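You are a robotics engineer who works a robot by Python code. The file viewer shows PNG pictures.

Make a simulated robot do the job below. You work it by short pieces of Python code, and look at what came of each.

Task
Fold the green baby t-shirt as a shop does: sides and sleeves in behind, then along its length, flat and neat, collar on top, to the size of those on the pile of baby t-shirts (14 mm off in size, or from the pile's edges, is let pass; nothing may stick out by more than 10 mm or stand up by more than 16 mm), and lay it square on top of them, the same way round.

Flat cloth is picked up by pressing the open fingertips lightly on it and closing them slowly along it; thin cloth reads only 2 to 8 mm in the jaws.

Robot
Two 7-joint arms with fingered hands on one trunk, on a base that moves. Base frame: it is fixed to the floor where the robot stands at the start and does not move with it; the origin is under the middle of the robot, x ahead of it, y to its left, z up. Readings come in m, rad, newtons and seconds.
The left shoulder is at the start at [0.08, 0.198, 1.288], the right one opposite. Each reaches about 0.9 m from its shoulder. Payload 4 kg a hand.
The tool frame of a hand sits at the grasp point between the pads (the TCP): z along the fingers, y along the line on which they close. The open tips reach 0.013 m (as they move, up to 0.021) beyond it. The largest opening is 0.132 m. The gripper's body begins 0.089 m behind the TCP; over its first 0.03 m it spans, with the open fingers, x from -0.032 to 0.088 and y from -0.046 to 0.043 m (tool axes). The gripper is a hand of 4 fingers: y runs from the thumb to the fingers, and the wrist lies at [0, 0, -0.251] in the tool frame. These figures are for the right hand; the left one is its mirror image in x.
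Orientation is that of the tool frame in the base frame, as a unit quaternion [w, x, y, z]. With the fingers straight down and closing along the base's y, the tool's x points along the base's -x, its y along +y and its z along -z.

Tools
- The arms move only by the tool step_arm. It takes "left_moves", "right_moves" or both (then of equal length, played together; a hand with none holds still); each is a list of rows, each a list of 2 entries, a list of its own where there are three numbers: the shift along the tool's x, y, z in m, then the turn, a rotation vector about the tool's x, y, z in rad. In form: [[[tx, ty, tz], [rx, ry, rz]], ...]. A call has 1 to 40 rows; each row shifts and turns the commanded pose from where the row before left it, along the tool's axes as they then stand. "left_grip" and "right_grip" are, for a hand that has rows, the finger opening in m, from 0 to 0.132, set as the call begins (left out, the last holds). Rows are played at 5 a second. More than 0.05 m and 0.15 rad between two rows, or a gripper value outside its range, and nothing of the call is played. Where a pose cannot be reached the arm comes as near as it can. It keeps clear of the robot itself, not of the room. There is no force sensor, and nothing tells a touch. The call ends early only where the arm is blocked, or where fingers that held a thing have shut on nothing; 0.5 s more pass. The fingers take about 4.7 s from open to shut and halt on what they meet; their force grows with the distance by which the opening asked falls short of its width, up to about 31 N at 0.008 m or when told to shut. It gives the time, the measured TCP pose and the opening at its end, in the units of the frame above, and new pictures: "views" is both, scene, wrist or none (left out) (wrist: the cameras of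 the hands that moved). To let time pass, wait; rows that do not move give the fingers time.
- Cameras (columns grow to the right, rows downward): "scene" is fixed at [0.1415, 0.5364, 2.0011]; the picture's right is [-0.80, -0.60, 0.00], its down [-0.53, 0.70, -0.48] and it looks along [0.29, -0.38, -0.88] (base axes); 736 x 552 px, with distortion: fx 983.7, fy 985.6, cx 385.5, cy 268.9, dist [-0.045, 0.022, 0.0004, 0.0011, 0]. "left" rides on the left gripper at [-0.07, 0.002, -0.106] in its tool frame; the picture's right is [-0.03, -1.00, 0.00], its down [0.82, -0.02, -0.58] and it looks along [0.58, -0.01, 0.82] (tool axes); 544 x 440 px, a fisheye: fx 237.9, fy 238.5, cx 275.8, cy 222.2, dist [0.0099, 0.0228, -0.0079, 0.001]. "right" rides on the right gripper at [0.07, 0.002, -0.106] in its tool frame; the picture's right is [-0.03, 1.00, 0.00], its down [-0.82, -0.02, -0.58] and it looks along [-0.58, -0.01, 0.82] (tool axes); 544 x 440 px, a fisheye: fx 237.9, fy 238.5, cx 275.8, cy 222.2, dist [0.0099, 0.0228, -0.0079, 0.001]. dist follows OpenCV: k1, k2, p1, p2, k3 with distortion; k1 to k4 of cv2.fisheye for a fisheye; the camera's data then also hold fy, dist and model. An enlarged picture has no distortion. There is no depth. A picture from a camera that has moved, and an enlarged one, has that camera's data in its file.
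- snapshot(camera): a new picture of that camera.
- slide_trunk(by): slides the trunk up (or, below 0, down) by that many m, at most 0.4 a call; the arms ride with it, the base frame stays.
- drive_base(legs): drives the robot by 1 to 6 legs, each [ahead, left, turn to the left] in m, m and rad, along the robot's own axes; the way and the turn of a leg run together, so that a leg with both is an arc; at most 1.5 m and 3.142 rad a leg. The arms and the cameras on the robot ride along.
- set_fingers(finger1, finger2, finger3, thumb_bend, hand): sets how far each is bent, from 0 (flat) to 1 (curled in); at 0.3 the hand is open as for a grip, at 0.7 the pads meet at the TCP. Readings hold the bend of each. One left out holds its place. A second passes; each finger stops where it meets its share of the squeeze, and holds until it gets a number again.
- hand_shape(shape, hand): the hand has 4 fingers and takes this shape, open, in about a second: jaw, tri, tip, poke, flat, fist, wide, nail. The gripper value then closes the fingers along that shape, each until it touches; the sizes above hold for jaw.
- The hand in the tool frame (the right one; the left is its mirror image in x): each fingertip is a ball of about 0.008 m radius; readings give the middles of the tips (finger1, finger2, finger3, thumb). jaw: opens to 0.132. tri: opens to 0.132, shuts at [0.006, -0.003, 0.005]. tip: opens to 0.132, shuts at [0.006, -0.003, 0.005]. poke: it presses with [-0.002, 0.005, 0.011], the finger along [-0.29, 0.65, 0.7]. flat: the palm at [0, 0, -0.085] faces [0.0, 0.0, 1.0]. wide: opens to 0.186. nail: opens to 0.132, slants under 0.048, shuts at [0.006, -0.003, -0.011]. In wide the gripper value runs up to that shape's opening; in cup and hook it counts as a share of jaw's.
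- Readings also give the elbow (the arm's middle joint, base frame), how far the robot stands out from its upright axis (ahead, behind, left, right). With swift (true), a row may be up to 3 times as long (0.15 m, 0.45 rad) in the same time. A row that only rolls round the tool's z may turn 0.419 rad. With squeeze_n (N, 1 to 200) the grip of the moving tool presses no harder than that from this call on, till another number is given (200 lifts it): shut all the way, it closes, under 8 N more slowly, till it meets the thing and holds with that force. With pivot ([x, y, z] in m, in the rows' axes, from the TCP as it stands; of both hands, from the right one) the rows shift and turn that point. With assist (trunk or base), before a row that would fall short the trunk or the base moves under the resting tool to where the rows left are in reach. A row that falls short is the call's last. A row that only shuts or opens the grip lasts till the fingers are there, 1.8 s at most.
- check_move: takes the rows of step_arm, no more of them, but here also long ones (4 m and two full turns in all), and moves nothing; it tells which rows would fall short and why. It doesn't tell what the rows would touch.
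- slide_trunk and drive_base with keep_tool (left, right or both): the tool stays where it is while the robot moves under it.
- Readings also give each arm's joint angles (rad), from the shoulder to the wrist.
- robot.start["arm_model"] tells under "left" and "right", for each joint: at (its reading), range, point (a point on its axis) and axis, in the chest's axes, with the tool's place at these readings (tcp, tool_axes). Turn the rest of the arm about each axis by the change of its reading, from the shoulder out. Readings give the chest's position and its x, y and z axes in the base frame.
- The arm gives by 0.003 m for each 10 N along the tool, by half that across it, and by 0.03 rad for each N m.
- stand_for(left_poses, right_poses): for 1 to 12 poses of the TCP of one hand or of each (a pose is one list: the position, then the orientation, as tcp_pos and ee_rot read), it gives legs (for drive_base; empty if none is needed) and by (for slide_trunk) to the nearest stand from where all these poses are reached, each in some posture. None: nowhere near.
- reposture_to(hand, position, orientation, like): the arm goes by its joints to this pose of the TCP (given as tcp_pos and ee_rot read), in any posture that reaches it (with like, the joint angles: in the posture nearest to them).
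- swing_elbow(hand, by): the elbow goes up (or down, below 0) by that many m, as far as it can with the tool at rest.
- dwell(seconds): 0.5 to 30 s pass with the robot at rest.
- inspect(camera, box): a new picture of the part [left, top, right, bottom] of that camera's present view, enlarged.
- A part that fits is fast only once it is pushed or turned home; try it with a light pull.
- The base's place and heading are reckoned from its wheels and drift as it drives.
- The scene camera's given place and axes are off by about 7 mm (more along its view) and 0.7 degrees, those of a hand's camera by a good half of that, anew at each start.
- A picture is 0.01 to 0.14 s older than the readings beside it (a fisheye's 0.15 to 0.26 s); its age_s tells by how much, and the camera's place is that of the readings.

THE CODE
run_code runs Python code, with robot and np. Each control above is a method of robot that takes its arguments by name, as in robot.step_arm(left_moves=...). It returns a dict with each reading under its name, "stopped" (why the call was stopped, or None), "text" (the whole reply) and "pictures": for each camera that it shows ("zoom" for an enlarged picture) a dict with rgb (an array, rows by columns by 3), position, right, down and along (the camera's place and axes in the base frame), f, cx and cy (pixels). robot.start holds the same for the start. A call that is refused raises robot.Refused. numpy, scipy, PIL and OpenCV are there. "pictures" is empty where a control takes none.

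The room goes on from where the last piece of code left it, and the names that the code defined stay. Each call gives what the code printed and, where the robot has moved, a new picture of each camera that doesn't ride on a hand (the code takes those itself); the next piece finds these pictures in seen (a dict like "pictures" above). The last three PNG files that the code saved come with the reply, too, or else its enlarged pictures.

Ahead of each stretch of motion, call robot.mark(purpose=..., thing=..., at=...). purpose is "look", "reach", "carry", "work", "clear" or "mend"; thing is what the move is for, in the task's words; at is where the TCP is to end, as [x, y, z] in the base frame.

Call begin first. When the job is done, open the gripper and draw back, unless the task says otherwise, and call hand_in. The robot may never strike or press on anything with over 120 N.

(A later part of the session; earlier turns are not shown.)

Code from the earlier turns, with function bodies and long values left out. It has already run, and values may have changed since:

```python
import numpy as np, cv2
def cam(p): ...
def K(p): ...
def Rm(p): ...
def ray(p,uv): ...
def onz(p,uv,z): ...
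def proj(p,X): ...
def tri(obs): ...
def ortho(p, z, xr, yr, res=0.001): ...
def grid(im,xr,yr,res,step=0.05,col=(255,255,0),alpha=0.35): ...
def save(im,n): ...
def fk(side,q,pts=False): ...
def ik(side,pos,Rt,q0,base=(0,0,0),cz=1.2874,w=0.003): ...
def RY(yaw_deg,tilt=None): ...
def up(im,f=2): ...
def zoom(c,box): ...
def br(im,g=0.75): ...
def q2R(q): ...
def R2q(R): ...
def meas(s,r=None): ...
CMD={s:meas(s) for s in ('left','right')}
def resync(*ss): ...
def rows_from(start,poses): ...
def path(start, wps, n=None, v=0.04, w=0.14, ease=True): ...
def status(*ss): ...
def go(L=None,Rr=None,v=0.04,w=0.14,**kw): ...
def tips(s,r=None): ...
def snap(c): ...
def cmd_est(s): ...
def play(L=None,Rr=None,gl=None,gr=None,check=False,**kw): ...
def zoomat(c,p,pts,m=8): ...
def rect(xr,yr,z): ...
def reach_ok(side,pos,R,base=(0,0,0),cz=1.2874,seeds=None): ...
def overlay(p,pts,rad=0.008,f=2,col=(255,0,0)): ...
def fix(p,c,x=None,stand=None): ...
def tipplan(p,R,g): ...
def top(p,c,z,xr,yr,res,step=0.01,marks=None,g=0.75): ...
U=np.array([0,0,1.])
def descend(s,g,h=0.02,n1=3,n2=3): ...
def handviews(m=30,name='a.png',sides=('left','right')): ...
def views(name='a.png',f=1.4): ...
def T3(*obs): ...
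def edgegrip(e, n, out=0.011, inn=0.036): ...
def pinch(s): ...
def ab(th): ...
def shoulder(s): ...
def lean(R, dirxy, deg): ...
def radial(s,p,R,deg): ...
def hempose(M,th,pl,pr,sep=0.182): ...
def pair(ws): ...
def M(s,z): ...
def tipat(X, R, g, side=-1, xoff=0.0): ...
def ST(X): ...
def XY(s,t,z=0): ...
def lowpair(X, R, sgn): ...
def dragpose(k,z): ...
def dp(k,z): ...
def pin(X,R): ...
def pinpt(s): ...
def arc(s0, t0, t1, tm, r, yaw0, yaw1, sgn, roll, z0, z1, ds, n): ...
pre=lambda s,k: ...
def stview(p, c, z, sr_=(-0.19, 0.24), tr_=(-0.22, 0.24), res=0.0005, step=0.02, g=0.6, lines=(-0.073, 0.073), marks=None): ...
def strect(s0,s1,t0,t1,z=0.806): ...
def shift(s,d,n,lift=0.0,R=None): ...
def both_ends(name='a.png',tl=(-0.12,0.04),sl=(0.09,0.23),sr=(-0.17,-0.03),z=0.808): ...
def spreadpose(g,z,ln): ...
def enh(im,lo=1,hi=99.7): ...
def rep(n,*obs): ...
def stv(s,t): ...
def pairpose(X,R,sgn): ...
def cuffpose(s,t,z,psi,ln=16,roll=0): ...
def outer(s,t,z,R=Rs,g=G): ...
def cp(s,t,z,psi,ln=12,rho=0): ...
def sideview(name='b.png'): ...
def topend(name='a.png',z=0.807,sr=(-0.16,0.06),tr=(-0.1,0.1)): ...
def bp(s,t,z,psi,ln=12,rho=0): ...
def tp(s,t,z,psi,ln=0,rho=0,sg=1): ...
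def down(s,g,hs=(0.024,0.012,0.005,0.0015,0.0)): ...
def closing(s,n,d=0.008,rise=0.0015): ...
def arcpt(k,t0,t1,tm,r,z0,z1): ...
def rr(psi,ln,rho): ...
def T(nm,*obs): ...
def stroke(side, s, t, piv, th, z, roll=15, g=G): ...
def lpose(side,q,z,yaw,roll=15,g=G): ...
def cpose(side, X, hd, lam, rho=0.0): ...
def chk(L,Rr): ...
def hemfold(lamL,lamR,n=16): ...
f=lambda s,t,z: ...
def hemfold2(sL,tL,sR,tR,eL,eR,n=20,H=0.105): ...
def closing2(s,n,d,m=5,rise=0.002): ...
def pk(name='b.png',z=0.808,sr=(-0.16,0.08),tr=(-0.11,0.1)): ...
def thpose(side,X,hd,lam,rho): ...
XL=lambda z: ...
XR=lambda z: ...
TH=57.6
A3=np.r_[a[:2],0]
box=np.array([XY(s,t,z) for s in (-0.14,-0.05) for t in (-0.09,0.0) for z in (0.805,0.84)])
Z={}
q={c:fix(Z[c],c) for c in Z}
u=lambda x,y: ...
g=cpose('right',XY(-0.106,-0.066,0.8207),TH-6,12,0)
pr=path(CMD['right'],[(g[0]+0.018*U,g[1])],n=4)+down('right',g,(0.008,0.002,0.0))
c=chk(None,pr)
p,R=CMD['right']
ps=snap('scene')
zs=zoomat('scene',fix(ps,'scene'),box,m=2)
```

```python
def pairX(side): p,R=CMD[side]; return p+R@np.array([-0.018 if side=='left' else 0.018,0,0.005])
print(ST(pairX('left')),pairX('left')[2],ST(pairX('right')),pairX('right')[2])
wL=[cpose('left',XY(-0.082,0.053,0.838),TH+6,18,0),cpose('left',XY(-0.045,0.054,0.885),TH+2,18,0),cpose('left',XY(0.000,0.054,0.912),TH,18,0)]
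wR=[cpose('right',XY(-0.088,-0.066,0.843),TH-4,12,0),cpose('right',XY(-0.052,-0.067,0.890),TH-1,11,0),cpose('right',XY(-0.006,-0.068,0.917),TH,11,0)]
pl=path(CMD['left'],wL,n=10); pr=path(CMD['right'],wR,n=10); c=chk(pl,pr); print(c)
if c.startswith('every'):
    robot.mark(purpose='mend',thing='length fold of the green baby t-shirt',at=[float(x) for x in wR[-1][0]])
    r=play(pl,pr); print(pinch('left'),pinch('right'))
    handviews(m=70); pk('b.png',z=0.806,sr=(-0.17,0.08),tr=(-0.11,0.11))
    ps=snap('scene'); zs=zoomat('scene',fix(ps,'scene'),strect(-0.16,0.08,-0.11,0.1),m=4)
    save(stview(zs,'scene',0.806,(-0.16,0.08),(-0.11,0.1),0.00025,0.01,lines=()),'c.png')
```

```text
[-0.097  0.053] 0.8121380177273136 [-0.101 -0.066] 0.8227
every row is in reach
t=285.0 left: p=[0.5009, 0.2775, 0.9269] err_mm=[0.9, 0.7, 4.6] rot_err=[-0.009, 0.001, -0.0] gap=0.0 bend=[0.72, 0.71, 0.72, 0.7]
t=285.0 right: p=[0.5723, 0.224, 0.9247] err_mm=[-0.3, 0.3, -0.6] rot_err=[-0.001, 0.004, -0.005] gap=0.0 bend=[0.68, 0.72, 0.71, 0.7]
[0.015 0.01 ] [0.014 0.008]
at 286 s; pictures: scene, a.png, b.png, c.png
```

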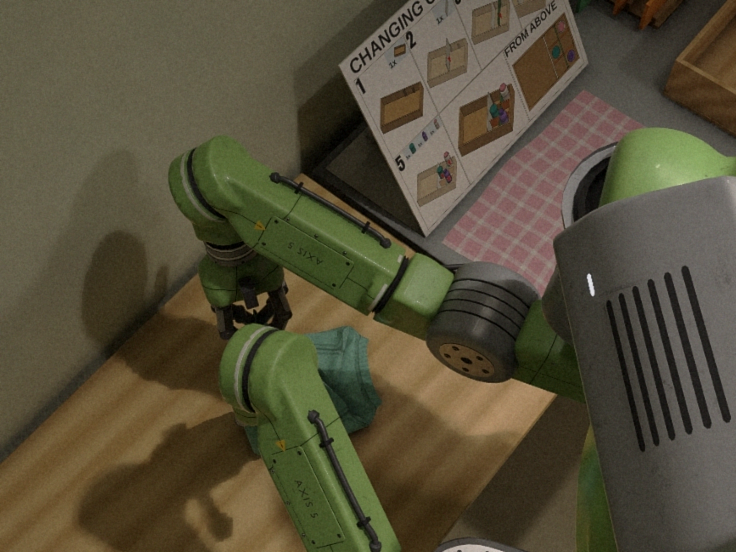

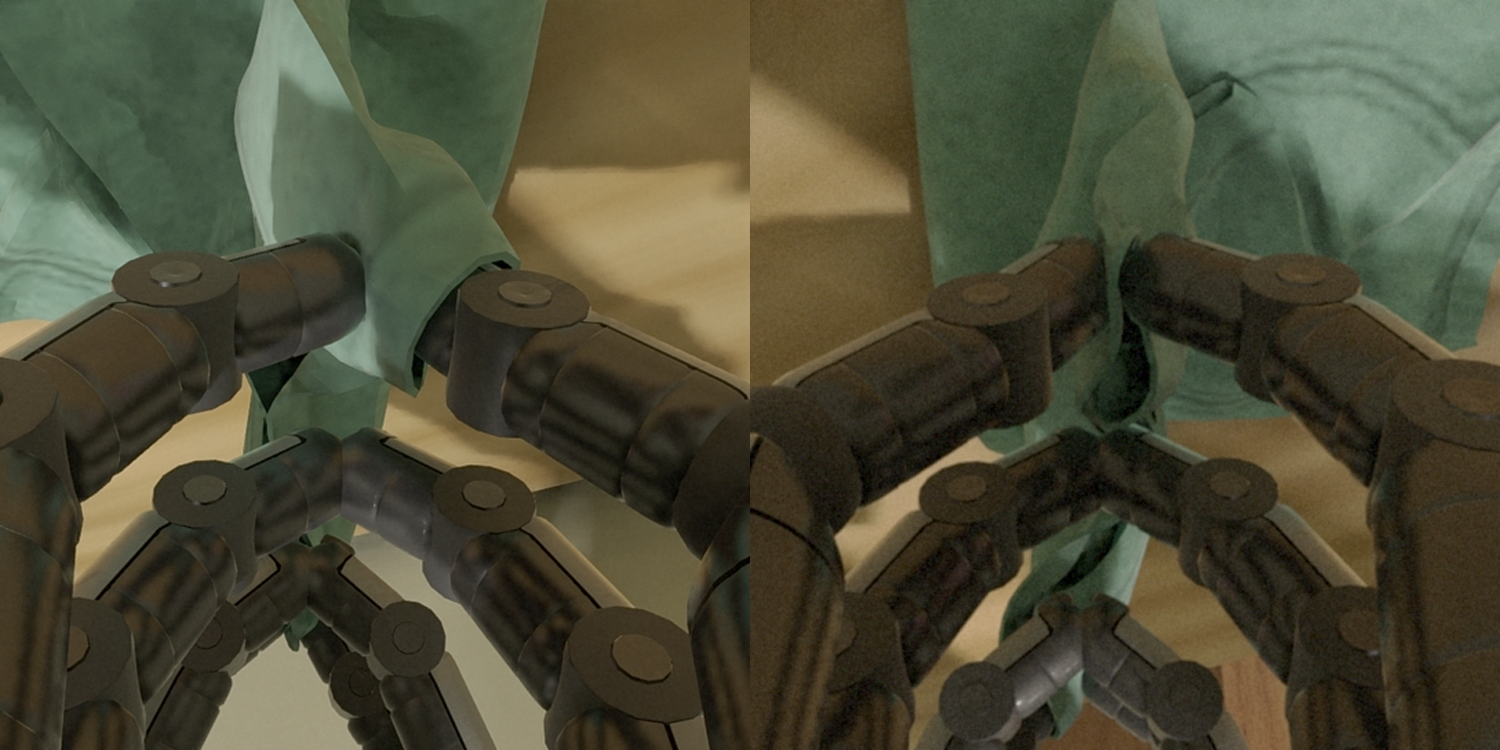

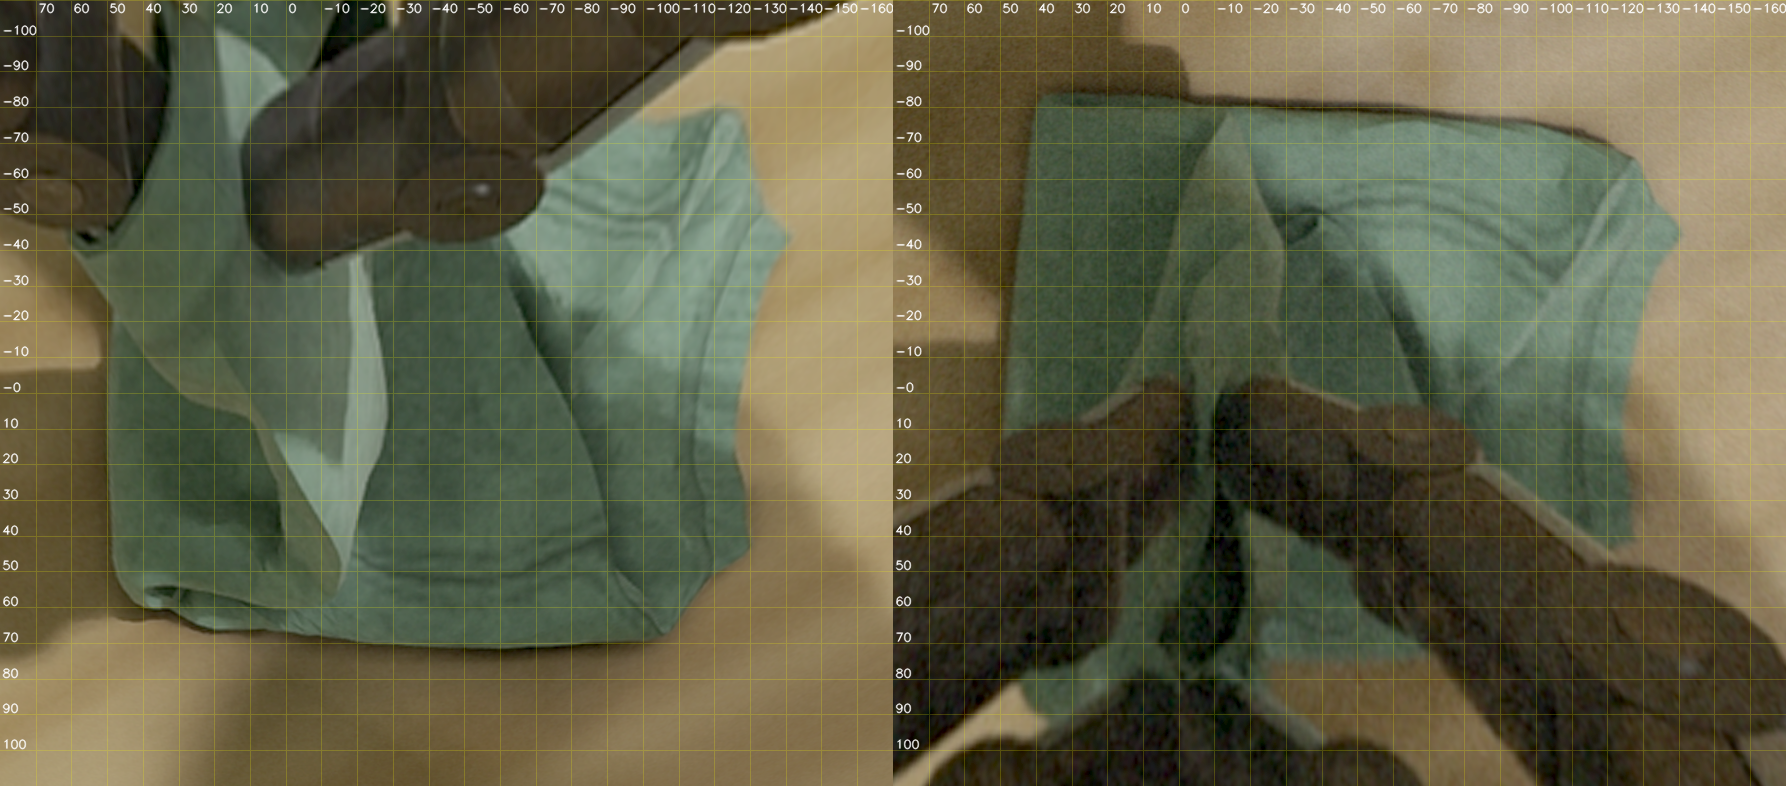

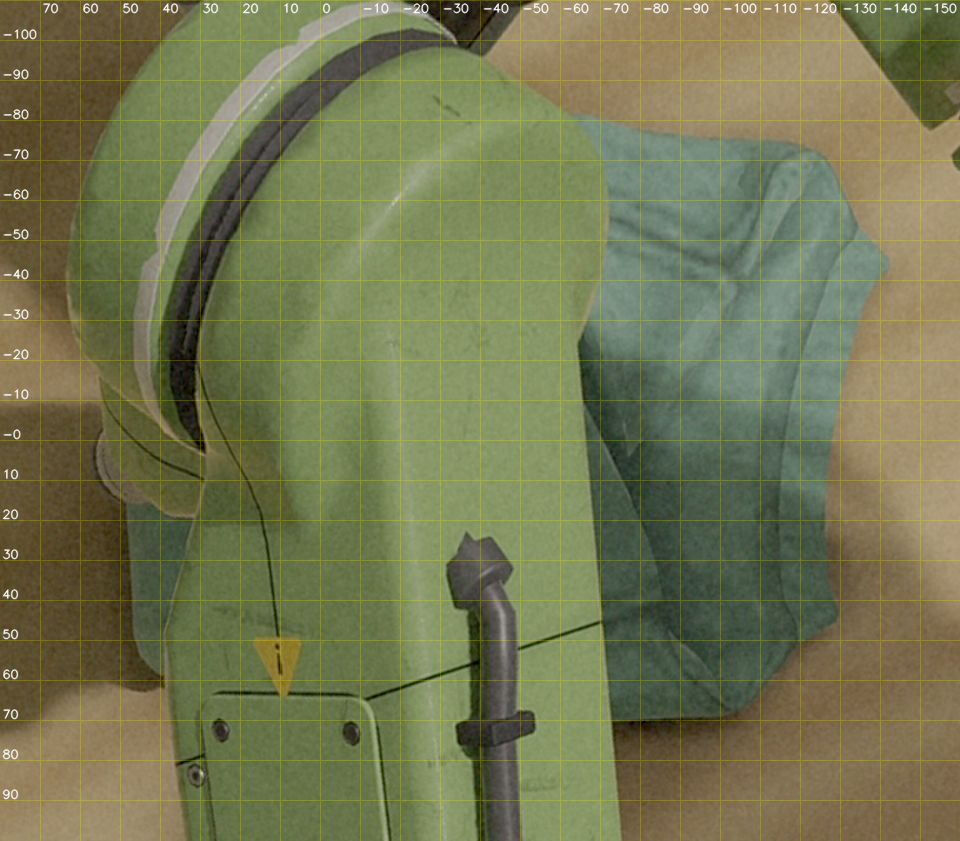

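```python
wL=[cpose('left',XY(-0.035,0.054,0.885),TH,18,2),cpose('left',XY(-0.063,0.054,0.848),TH,18,6),cpose('left',XY(-0.076,0.054,0.820),TH,18,8)]
wR=[cpose('right',XY(-0.043,-0.067,0.890),TH-1,11,2),cpose('right',XY(-0.072,-0.066,0.853),TH-2,12,6),cpose('right',XY(-0.086,-0.065,0.825),TH-2,12,8)]
pl=path(CMD['left'],wL,n=10); pr=path(CMD['right'],wR,n=10); c=chk(pl,pr); print(c)
def measure(z=0.812):
    ps=snap('scene'); zs=zoomat('scene',fix(ps,'scene'),strect(-0.16,0.08,-0.11,0.1),m=4)
    save(stview(zs,'scene',z,(-0.16,0.08),(-0.11,0.1),0.00025,0.01,lines=()),'c.png')
if c.startswith('every'):
    robot.mark(purpose='work',thing='hem of the green baby t-shirt (length fold)',at=[float(x) for x in wR[-1][0]])
    r=play(pl,pr); print(pinch('left'),pinch('right'))
    handviews(m=70); pk('b.png',z=0.808,sr=(-0.17,0.08),tr=(-0.11,0.11)); measure()
```

```text
every row is in reach
t=288.1 left: p=[0.4592, 0.2113, 0.836] err_mm=[0.6, -0.2, 5.8] rot_err=[-0.01, 0.001, 0.003] gap=0.0 bend=[0.72, 0.71, 0.72, 0.7]
t=288.1 right: p=[0.5265, 0.1568, 0.8336] err_mm=[-0.4, -0.4, 0.1] rot_err=[-0.0, -0.0, -0.001] gap=0.0 bend=[0.68, 0.72, 0.71, 0.7]
[0.015 0.01 ] [0.014 0.008]
at 288 s; pictures: scene, a.png, b.png, c.png
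```

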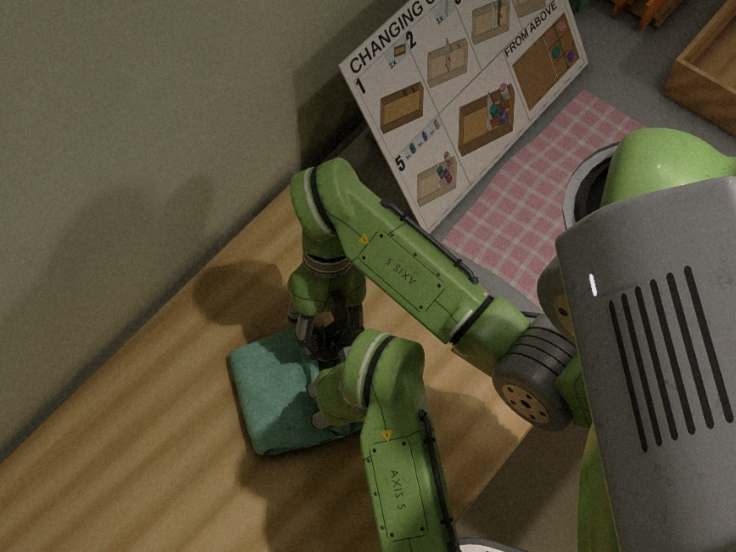

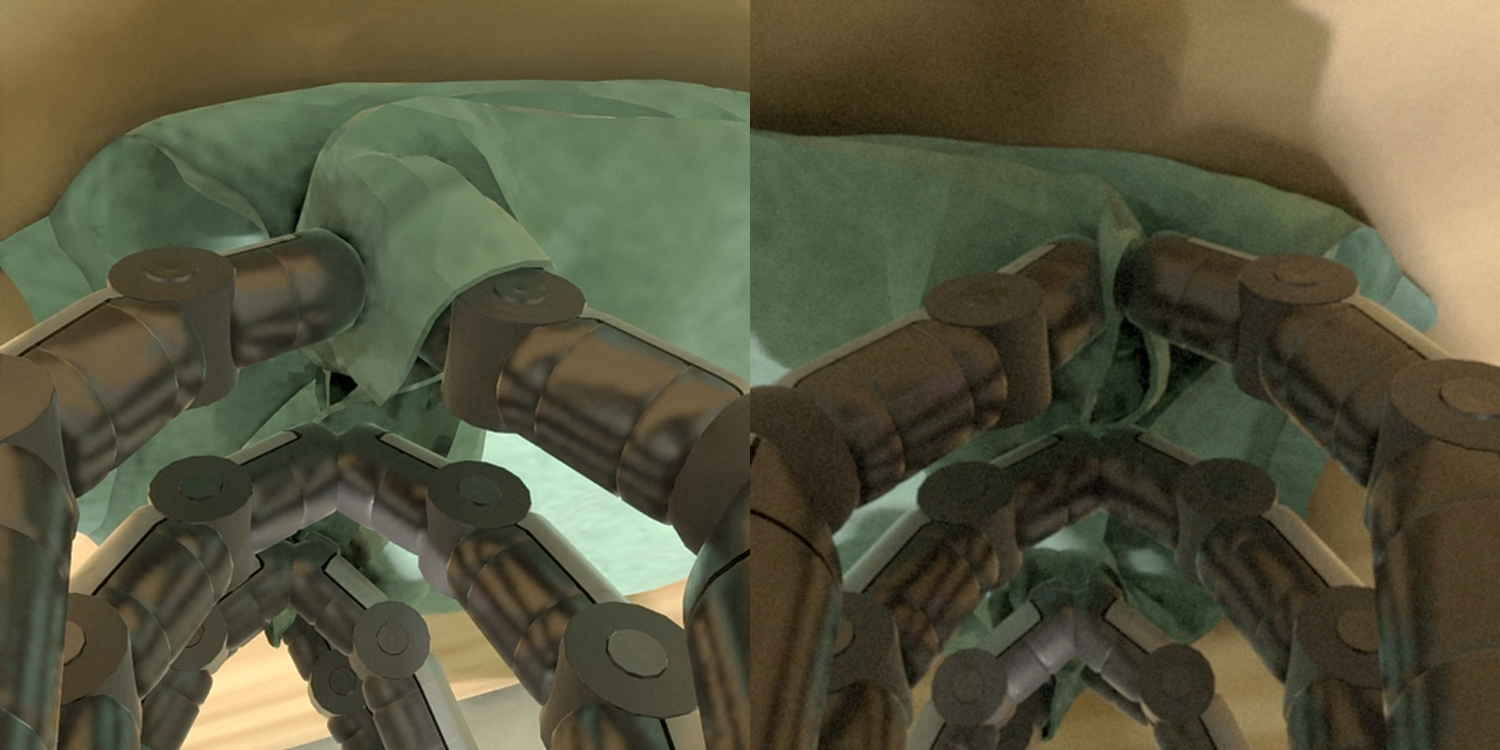

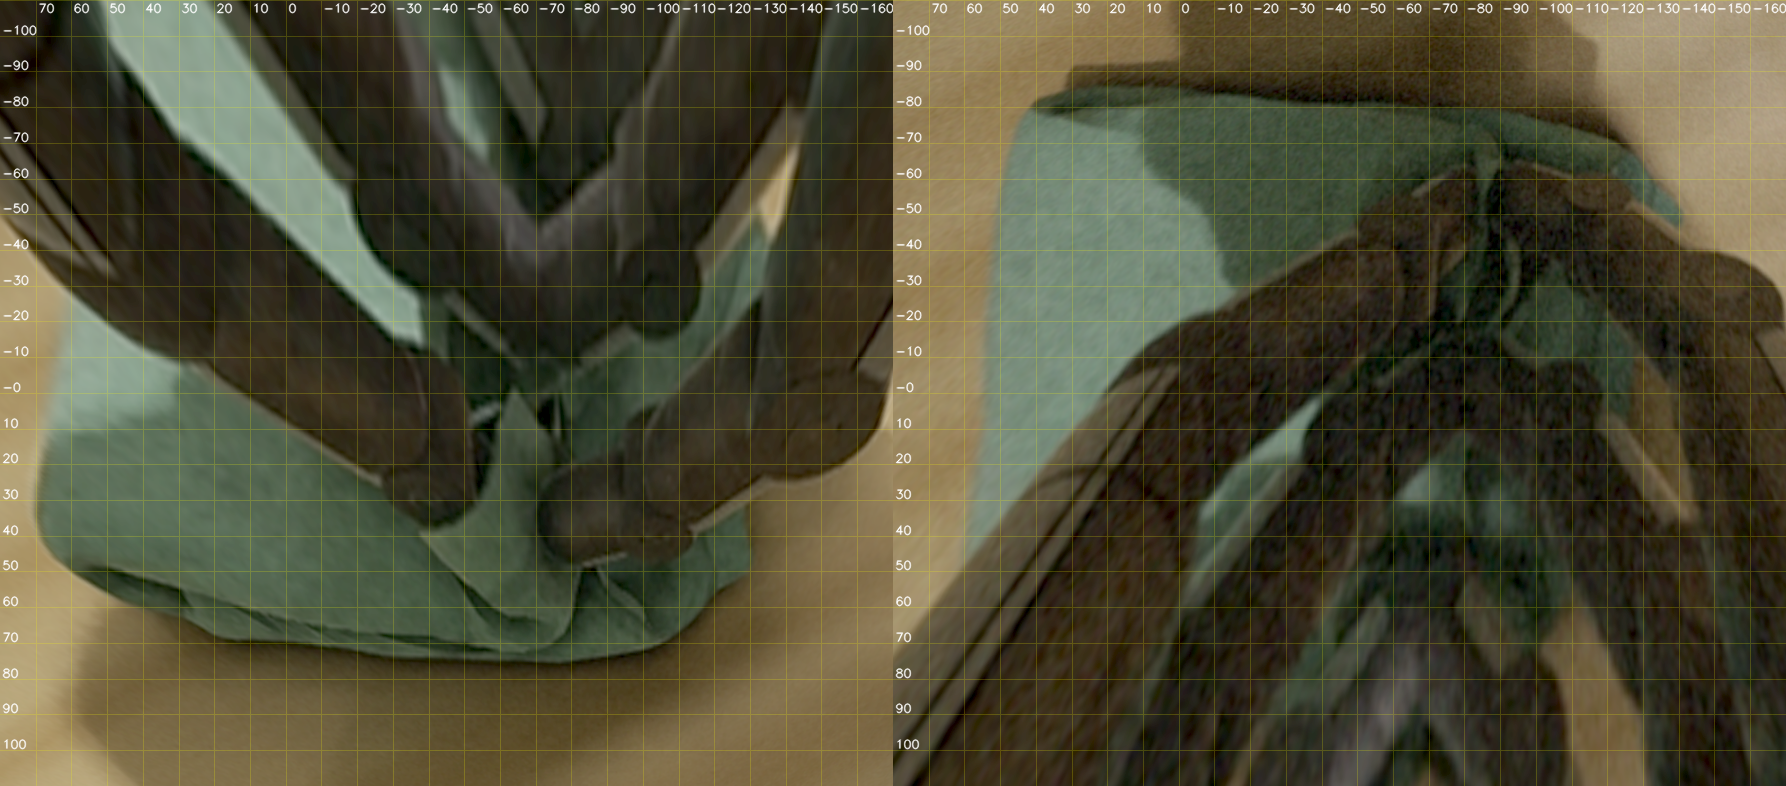

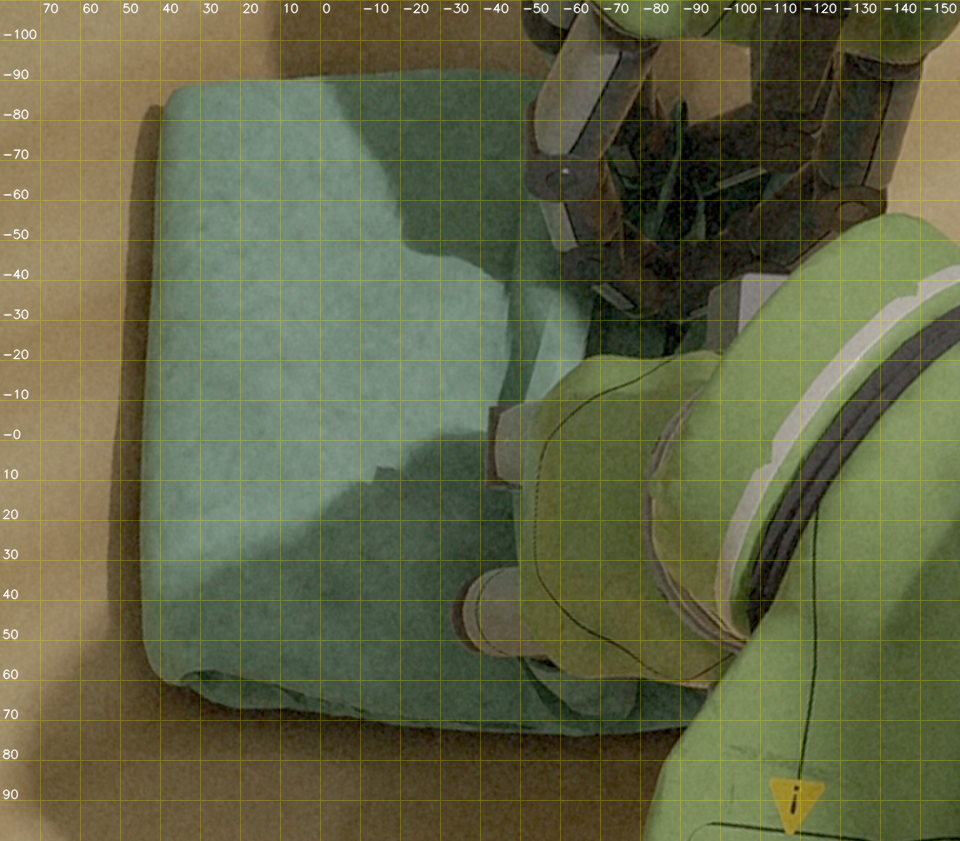

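```python
def relpaths(rho):
    wL=[cpose('left',XY(-0.080,0.050,0.819),TH,18,rho)]; wR=[cpose('right',XY(-0.088,-0.063,0.823),TH-2,12,rho*0.8)]
    pl=path(CMD['left'],wL,n=5); pr=path(CMD['right'],wR,n=5)
    pl2=[(pl[-1][0]+U*h+A3*d,pl[-1][1]) for h,d in ((0.001,0),(0.003,0),(0.008,0.001),(0.016,0.002),(0.026,0.003),(0.036,0.004),(0.045,0.005),(0.05,0.006))]
    pr2=[(pr[-1][0]+U*h+A3*d,pr[-1][1]) for h,d in ((0.001,-0.001),(0.003,-0.002),(0.007,-0.004),(0.013,-0.006),(0.023,-0.007),(0.034,-0.007),(0.045,-0.006),(0.05,-0.005))]
    return pl,pr,pl2,pr2
for rho in (30,24,18):
    pl,pr,pl2,pr2=relpaths(rho); c=chk(pl+pl2,pr+pr2); print(rho,c[:300])
    if c.startswith('every'): break
if c.startswith('every'):
    robot.mark(purpose='clear',thing='hem of the green baby t-shirt',at=[float(x) for x in pr2[-1][0]])
    r=play(pl,pr); r=play(pl2,pr2,gl=0.018,gr=0.022)
    handviews(m=80); pk('b.png',z=0.812,sr=(-0.17,0.08),tr=(-0.11,0.11)); measure()
```

```text
30 left hand would fall short: row 4 (row 4: the arm would meet the other arm; short by 0.002 m and 0.07 rad; the last pose is in reach with the trunk moved by -0.05 m; with assist the robot looks for a place from which the rows are in reach)
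left fingertips at the last pose, as now bent (base frame): 
24 every row is in reach
t=289.6 left: p=[0.4586, 0.2035, 0.8345] err_mm=[0.3, -0.1, 6.1] rot_err=[-0.032, 0.013, 0.001] gap=0.0 bend=[0.72, 0.71, 0.72, 0.7]
t=289.6 right: p=[0.5233, 0.1542, 0.8309] err_mm=[0.0, -1.0, -0.3] rot_err=[0.006, -0.001, 0.001] gap=0.0 bend=[0.69, 0.72, 0.71, 0.7]
t=291.5 left: p=[0.463, 0.2109, 0.8838] err_mm=[1.5, 2.2, 5.4] rot_err=[-0.032, 0.013, 0.001] gap=0.0183 bend=[0.65, 0.64, 0.65, 0.64]
t=291.5 right: p=[0.5206, 0.1507, 0.8811] err_mm=[0.0, -0.3, -0.1] rot_err=[0.005, -0.0, 0.0] gap=0.0229 bend=[0.63, 0.63, 0.64, 0.63]
at 292 s; pictures: scene, a.png, b.png, c.png
```

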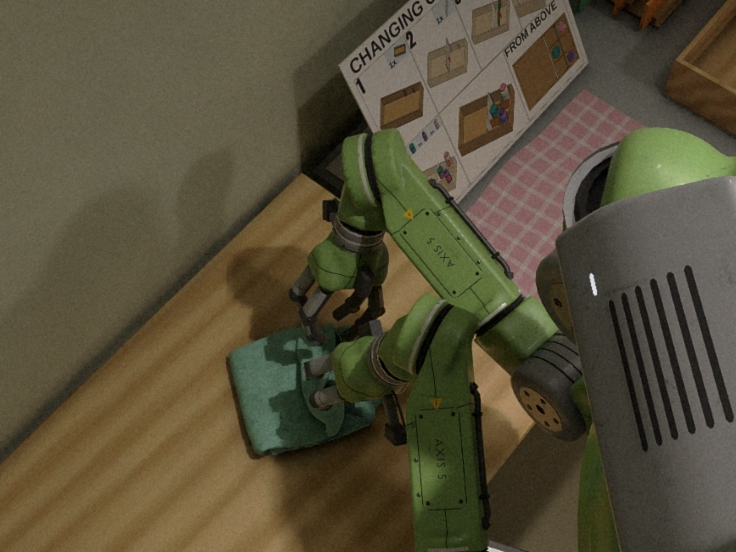

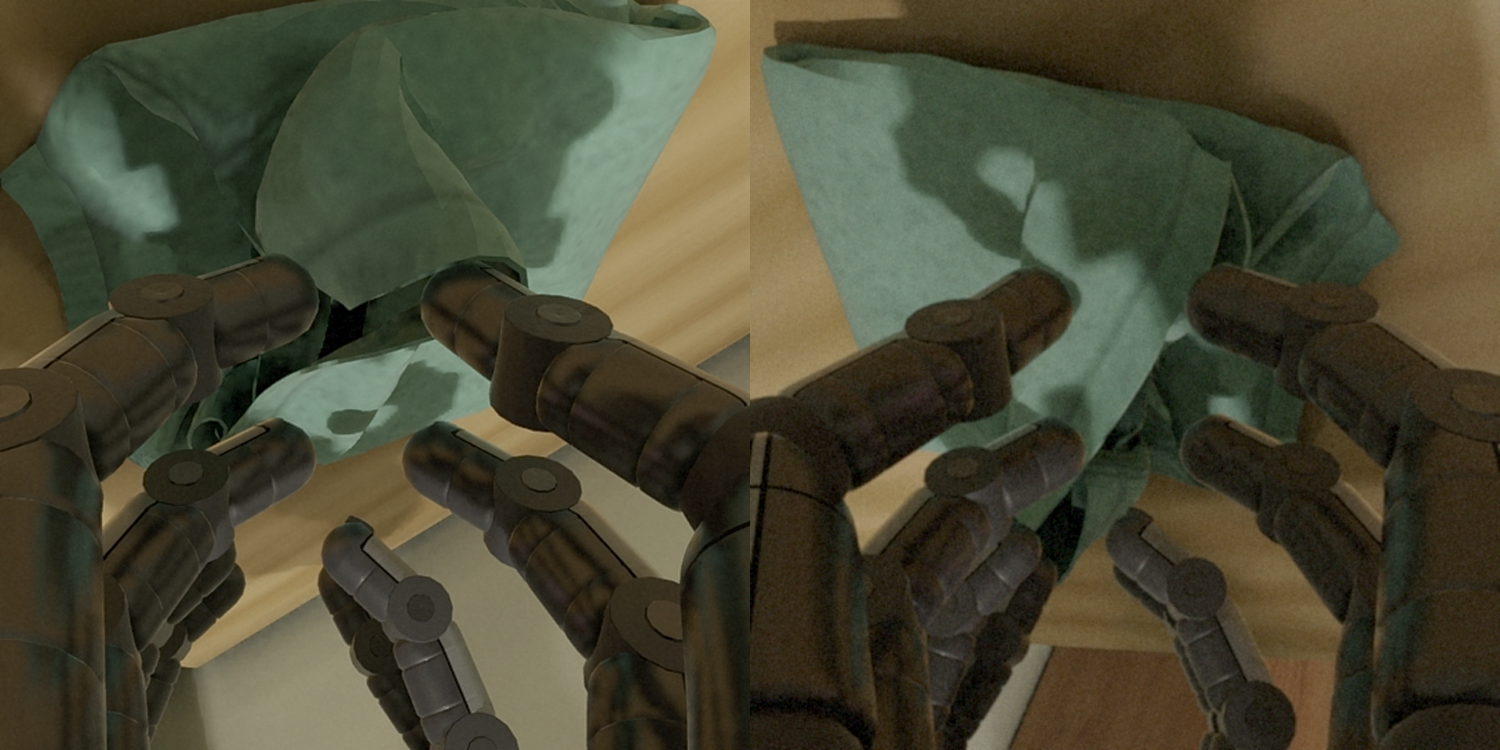

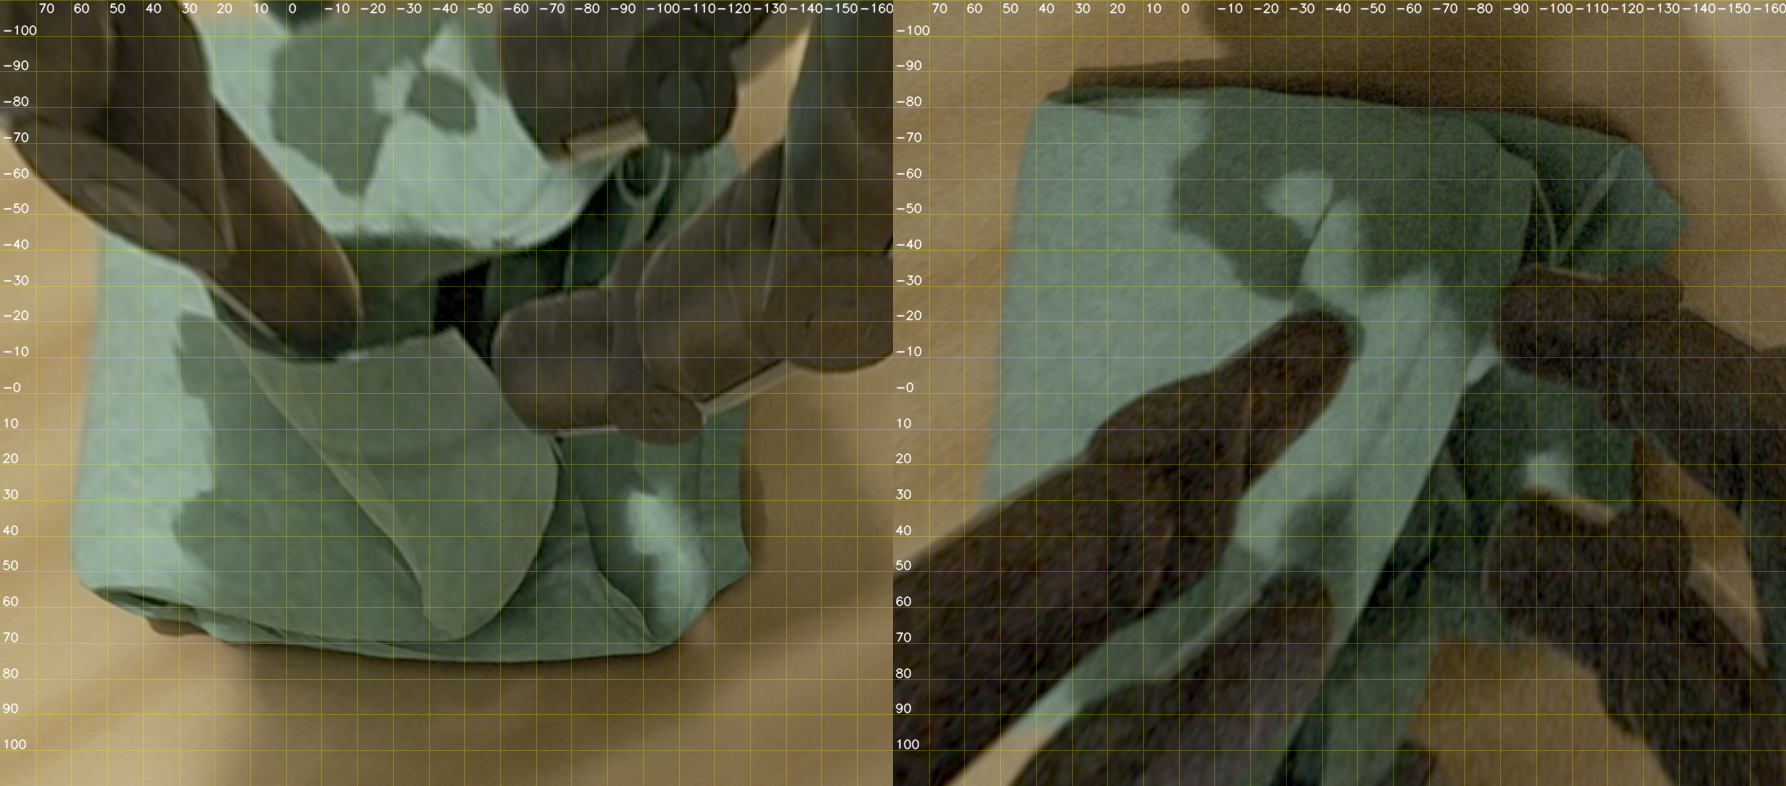

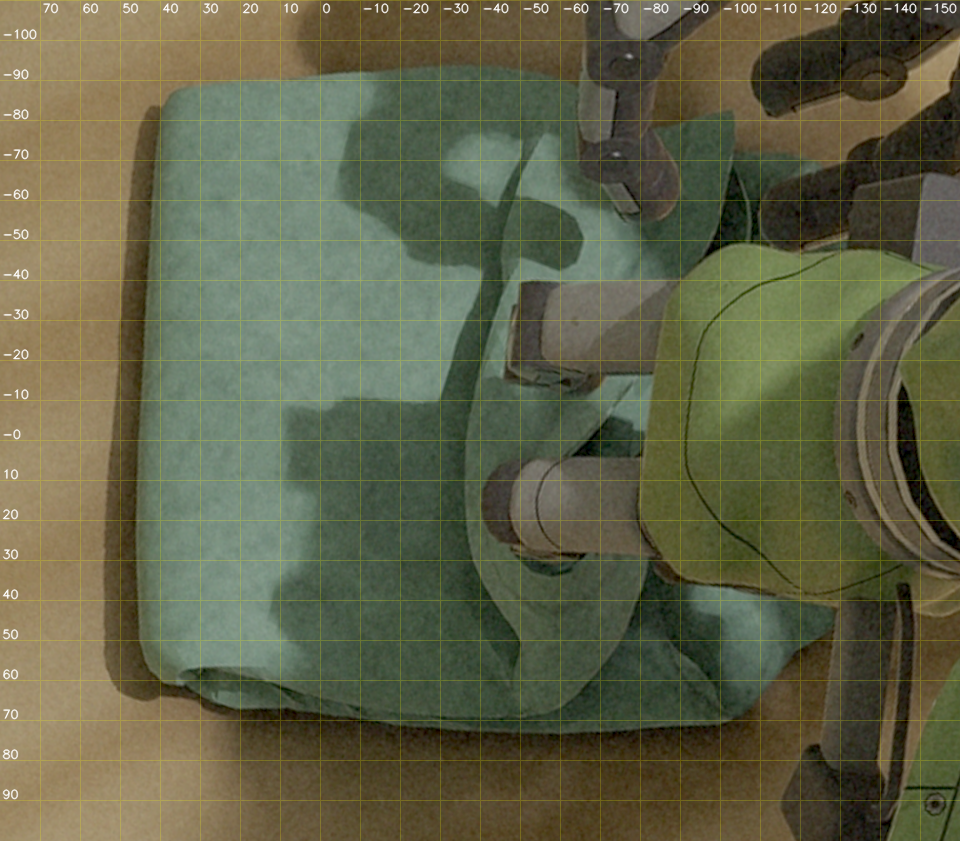

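```python
print(np.round(ST(tips('left')),3),np.round(tips('left')[:,2],3))
G=0.036
def lth(s,t,z,rho,lam=8,g=G,hd=None):
    p,R=cpose('left',XY(s,t,z),TH if hd is None else hd,lam,rho); return (XY(s,t,z-0.005)-R@np.array([-0.018,-(g/2+0.008),0.005]),R)
wL=[lth(-0.050,0.050,0.886,12,16),lth(-0.024,0.049,0.878,-10,11),lth(-0.020,0.048,0.853,-20)]
pl=path(CMD['left'],wL,v=0.02)
pl+= [lth(s,0.048,z,-20) for s,z in ((-0.028,0.847),(-0.042,0.844),(-0.058,0.840),(-0.073,0.835),(-0.085,0.831),(-0.090,0.828),(-0.090,0.828),(-0.088,0.84))]+[lth(-0.084,0.05,0.858,-14,11),lth(-0.082,0.051,0.868,-8,14)]
c=chk(pl,None); print(len(pl),c)
if c.startswith('every'):
    robot.mark(purpose='work',thing='hem of the green baby t-shirt',at=[float(x) for x in pl[-4][0]])
    r=play(pl,None,gl=G)
    handviews(m=80); pk('b.png',z=0.815,sr=(-0.17,0.08),tr=(-0.11,0.11)); measure(0.815)
```

```text
[[-0.088  0.05 ]
 [-0.092  0.016]
 [-0.059  0.015]
 [-0.056  0.049]] [0.868 0.877 0.891 0.88 ]
17 every row is in reach
t=295.5 left: p=[0.4468, 0.1866, 0.8822] err_mm=[0.7, 1.6, 6.5] rot_err=[-0.029, 0.015, 0.002] gap=0.0355 bend=[0.59, 0.59, 0.59, 0.59]
at 295 s; pictures: scene, a.png, b.png, c.png
```

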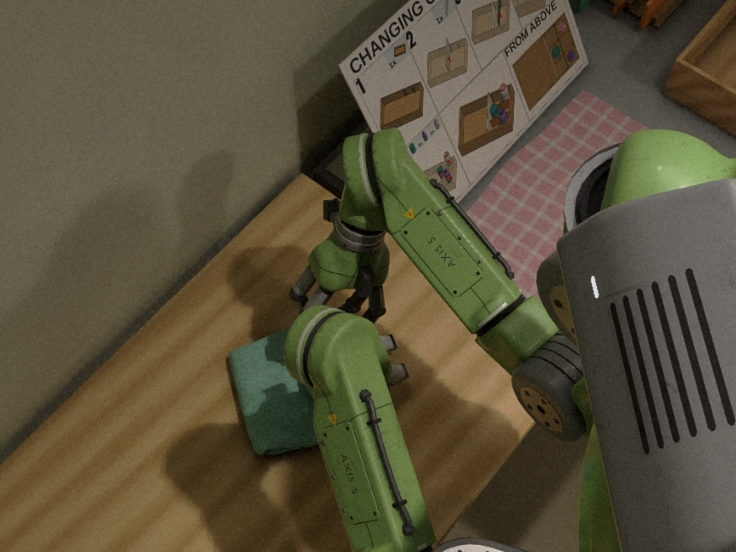

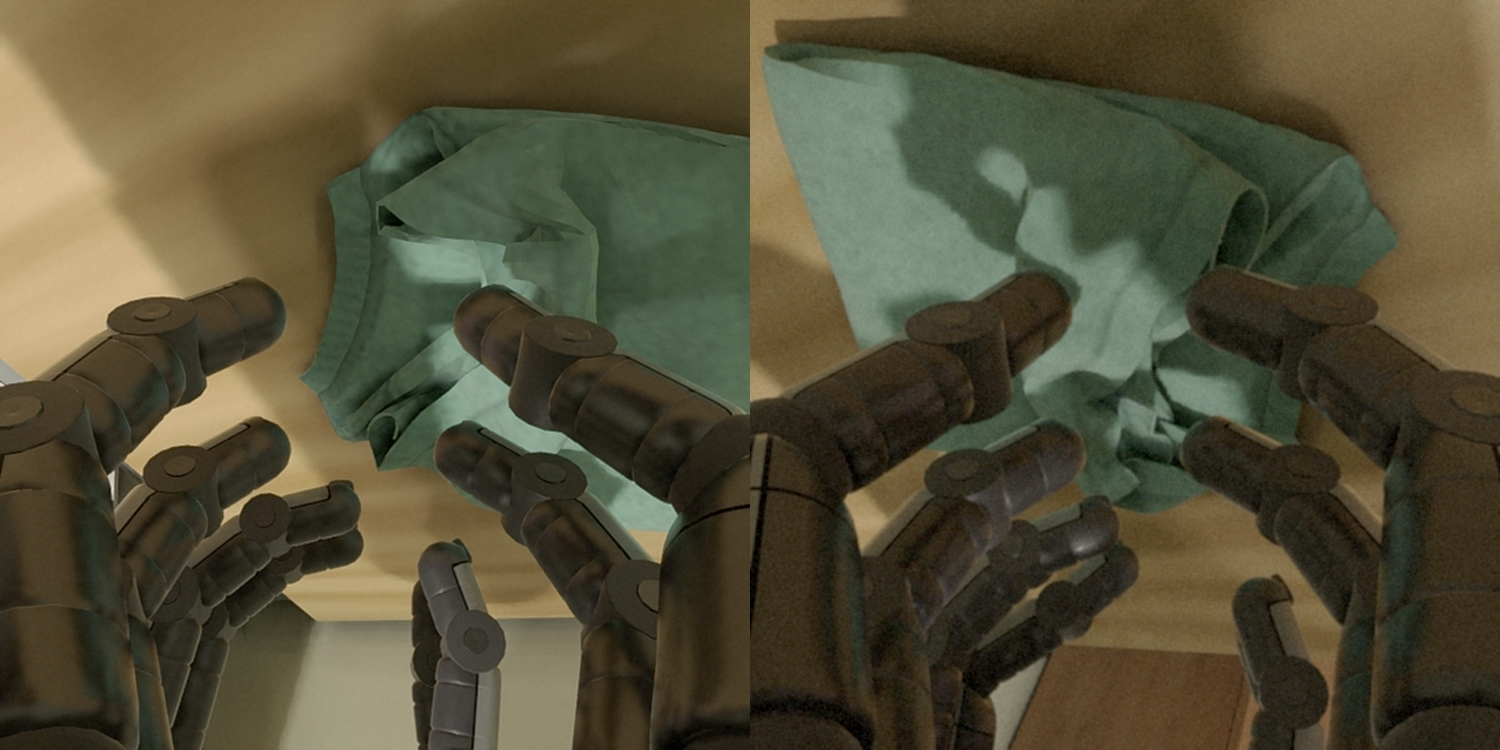

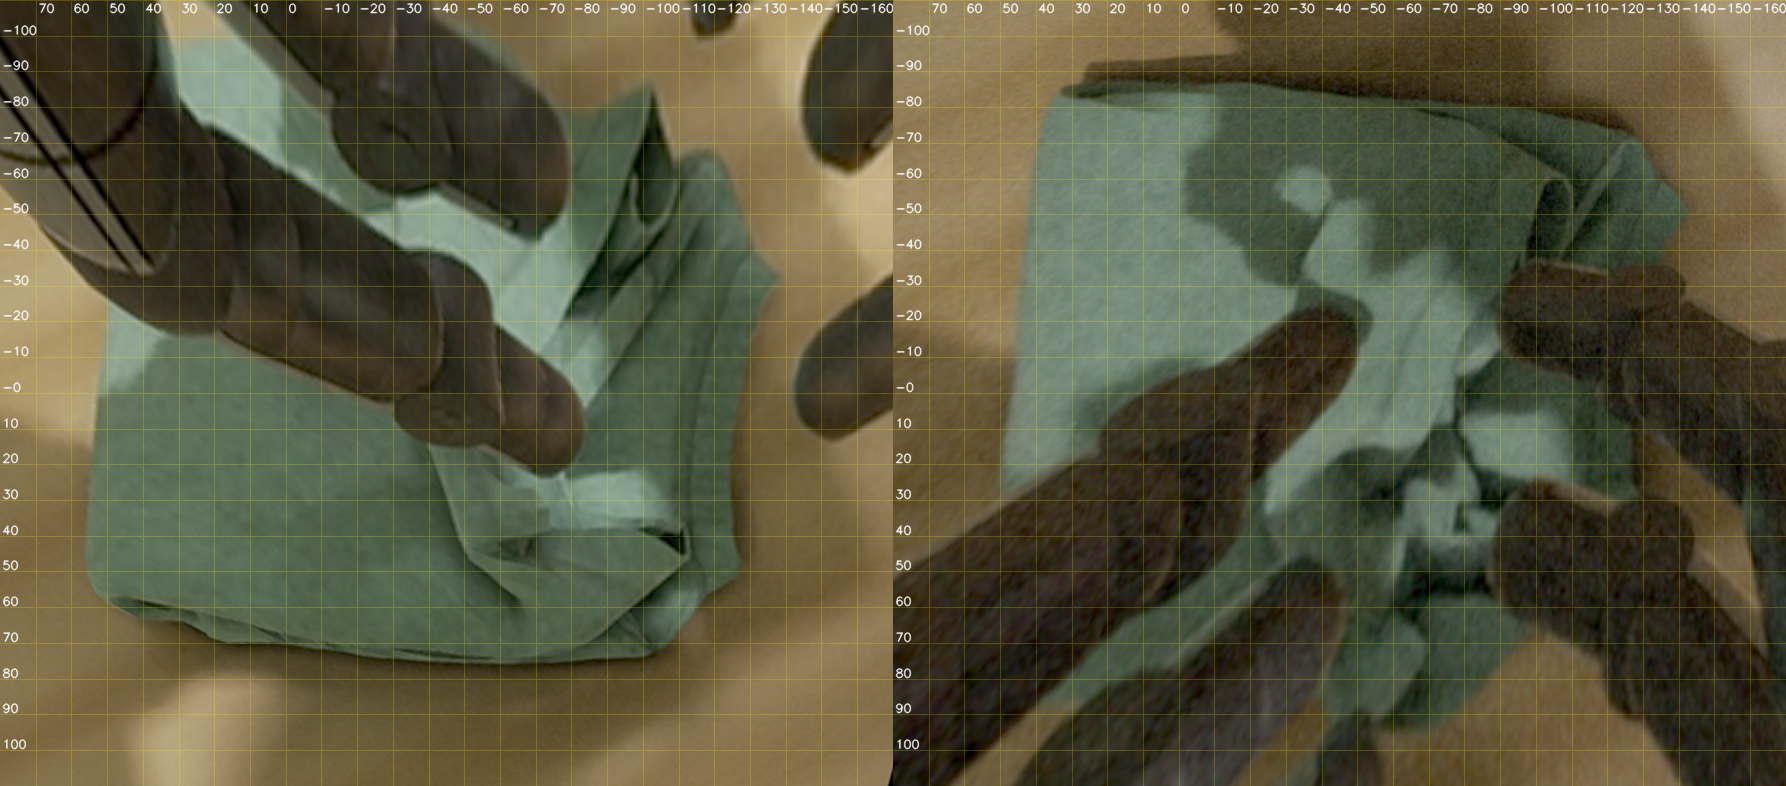

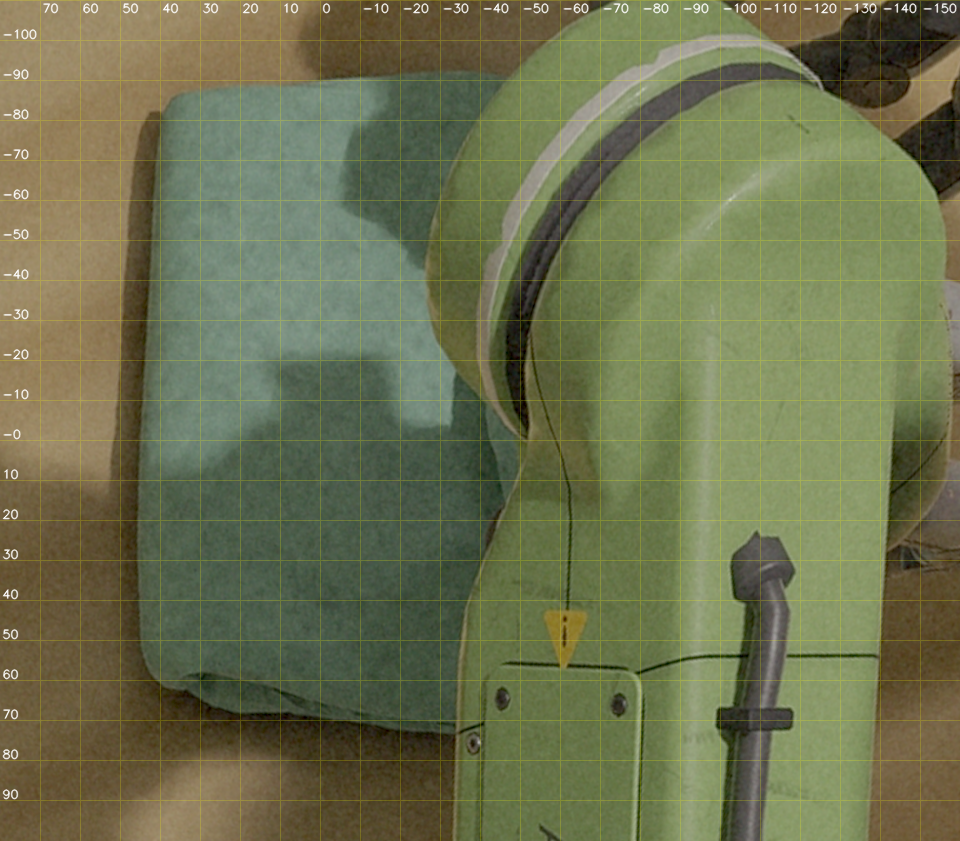

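```python
resync('left')
Z={}
box=np.array([XY(s,t,z) for s in (-0.135,-0.03) for t in (-0.085,0.075) for z in (0.805,0.835)])
for c in ('left','right'):
    p_=snap(c); Z[c]=zoomat(c,fix(p_,c),box,m=0)
for c,nm in zip(Z,'ab'): save(cv2.resize(br(Z[c]['rgb'],0.5),(1088,1088),interpolation=cv2.INTER_CUBIC),nm+'.png')
q={c:fix(Z[c],c) for c in Z}
for c in q: print(c,ST(q[c]['position']),q[c]['position'][2])
print(np.round(ST(tips('left')),3),np.round(tips('left')[:,2],3),np.round(ST(tips('right')),3),np.round(tips('right')[:,2],3))
```

```text
left [-0.097  0.131] 0.9654664327572614
right [-0.132 -0.142] 0.9670818769905981
[[-0.132  0.051]
 [-0.13   0.016]
 [-0.079  0.017]
 [-0.081  0.051]] [0.877 0.885 0.877 0.869] [[-0.112 -0.062]
 [-0.113 -0.028]
 [-0.077 -0.028]
 [-0.076 -0.063]] [0.866 0.874 0.886 0.88 ]
at 295 s; pictures: a.png, b.png
```

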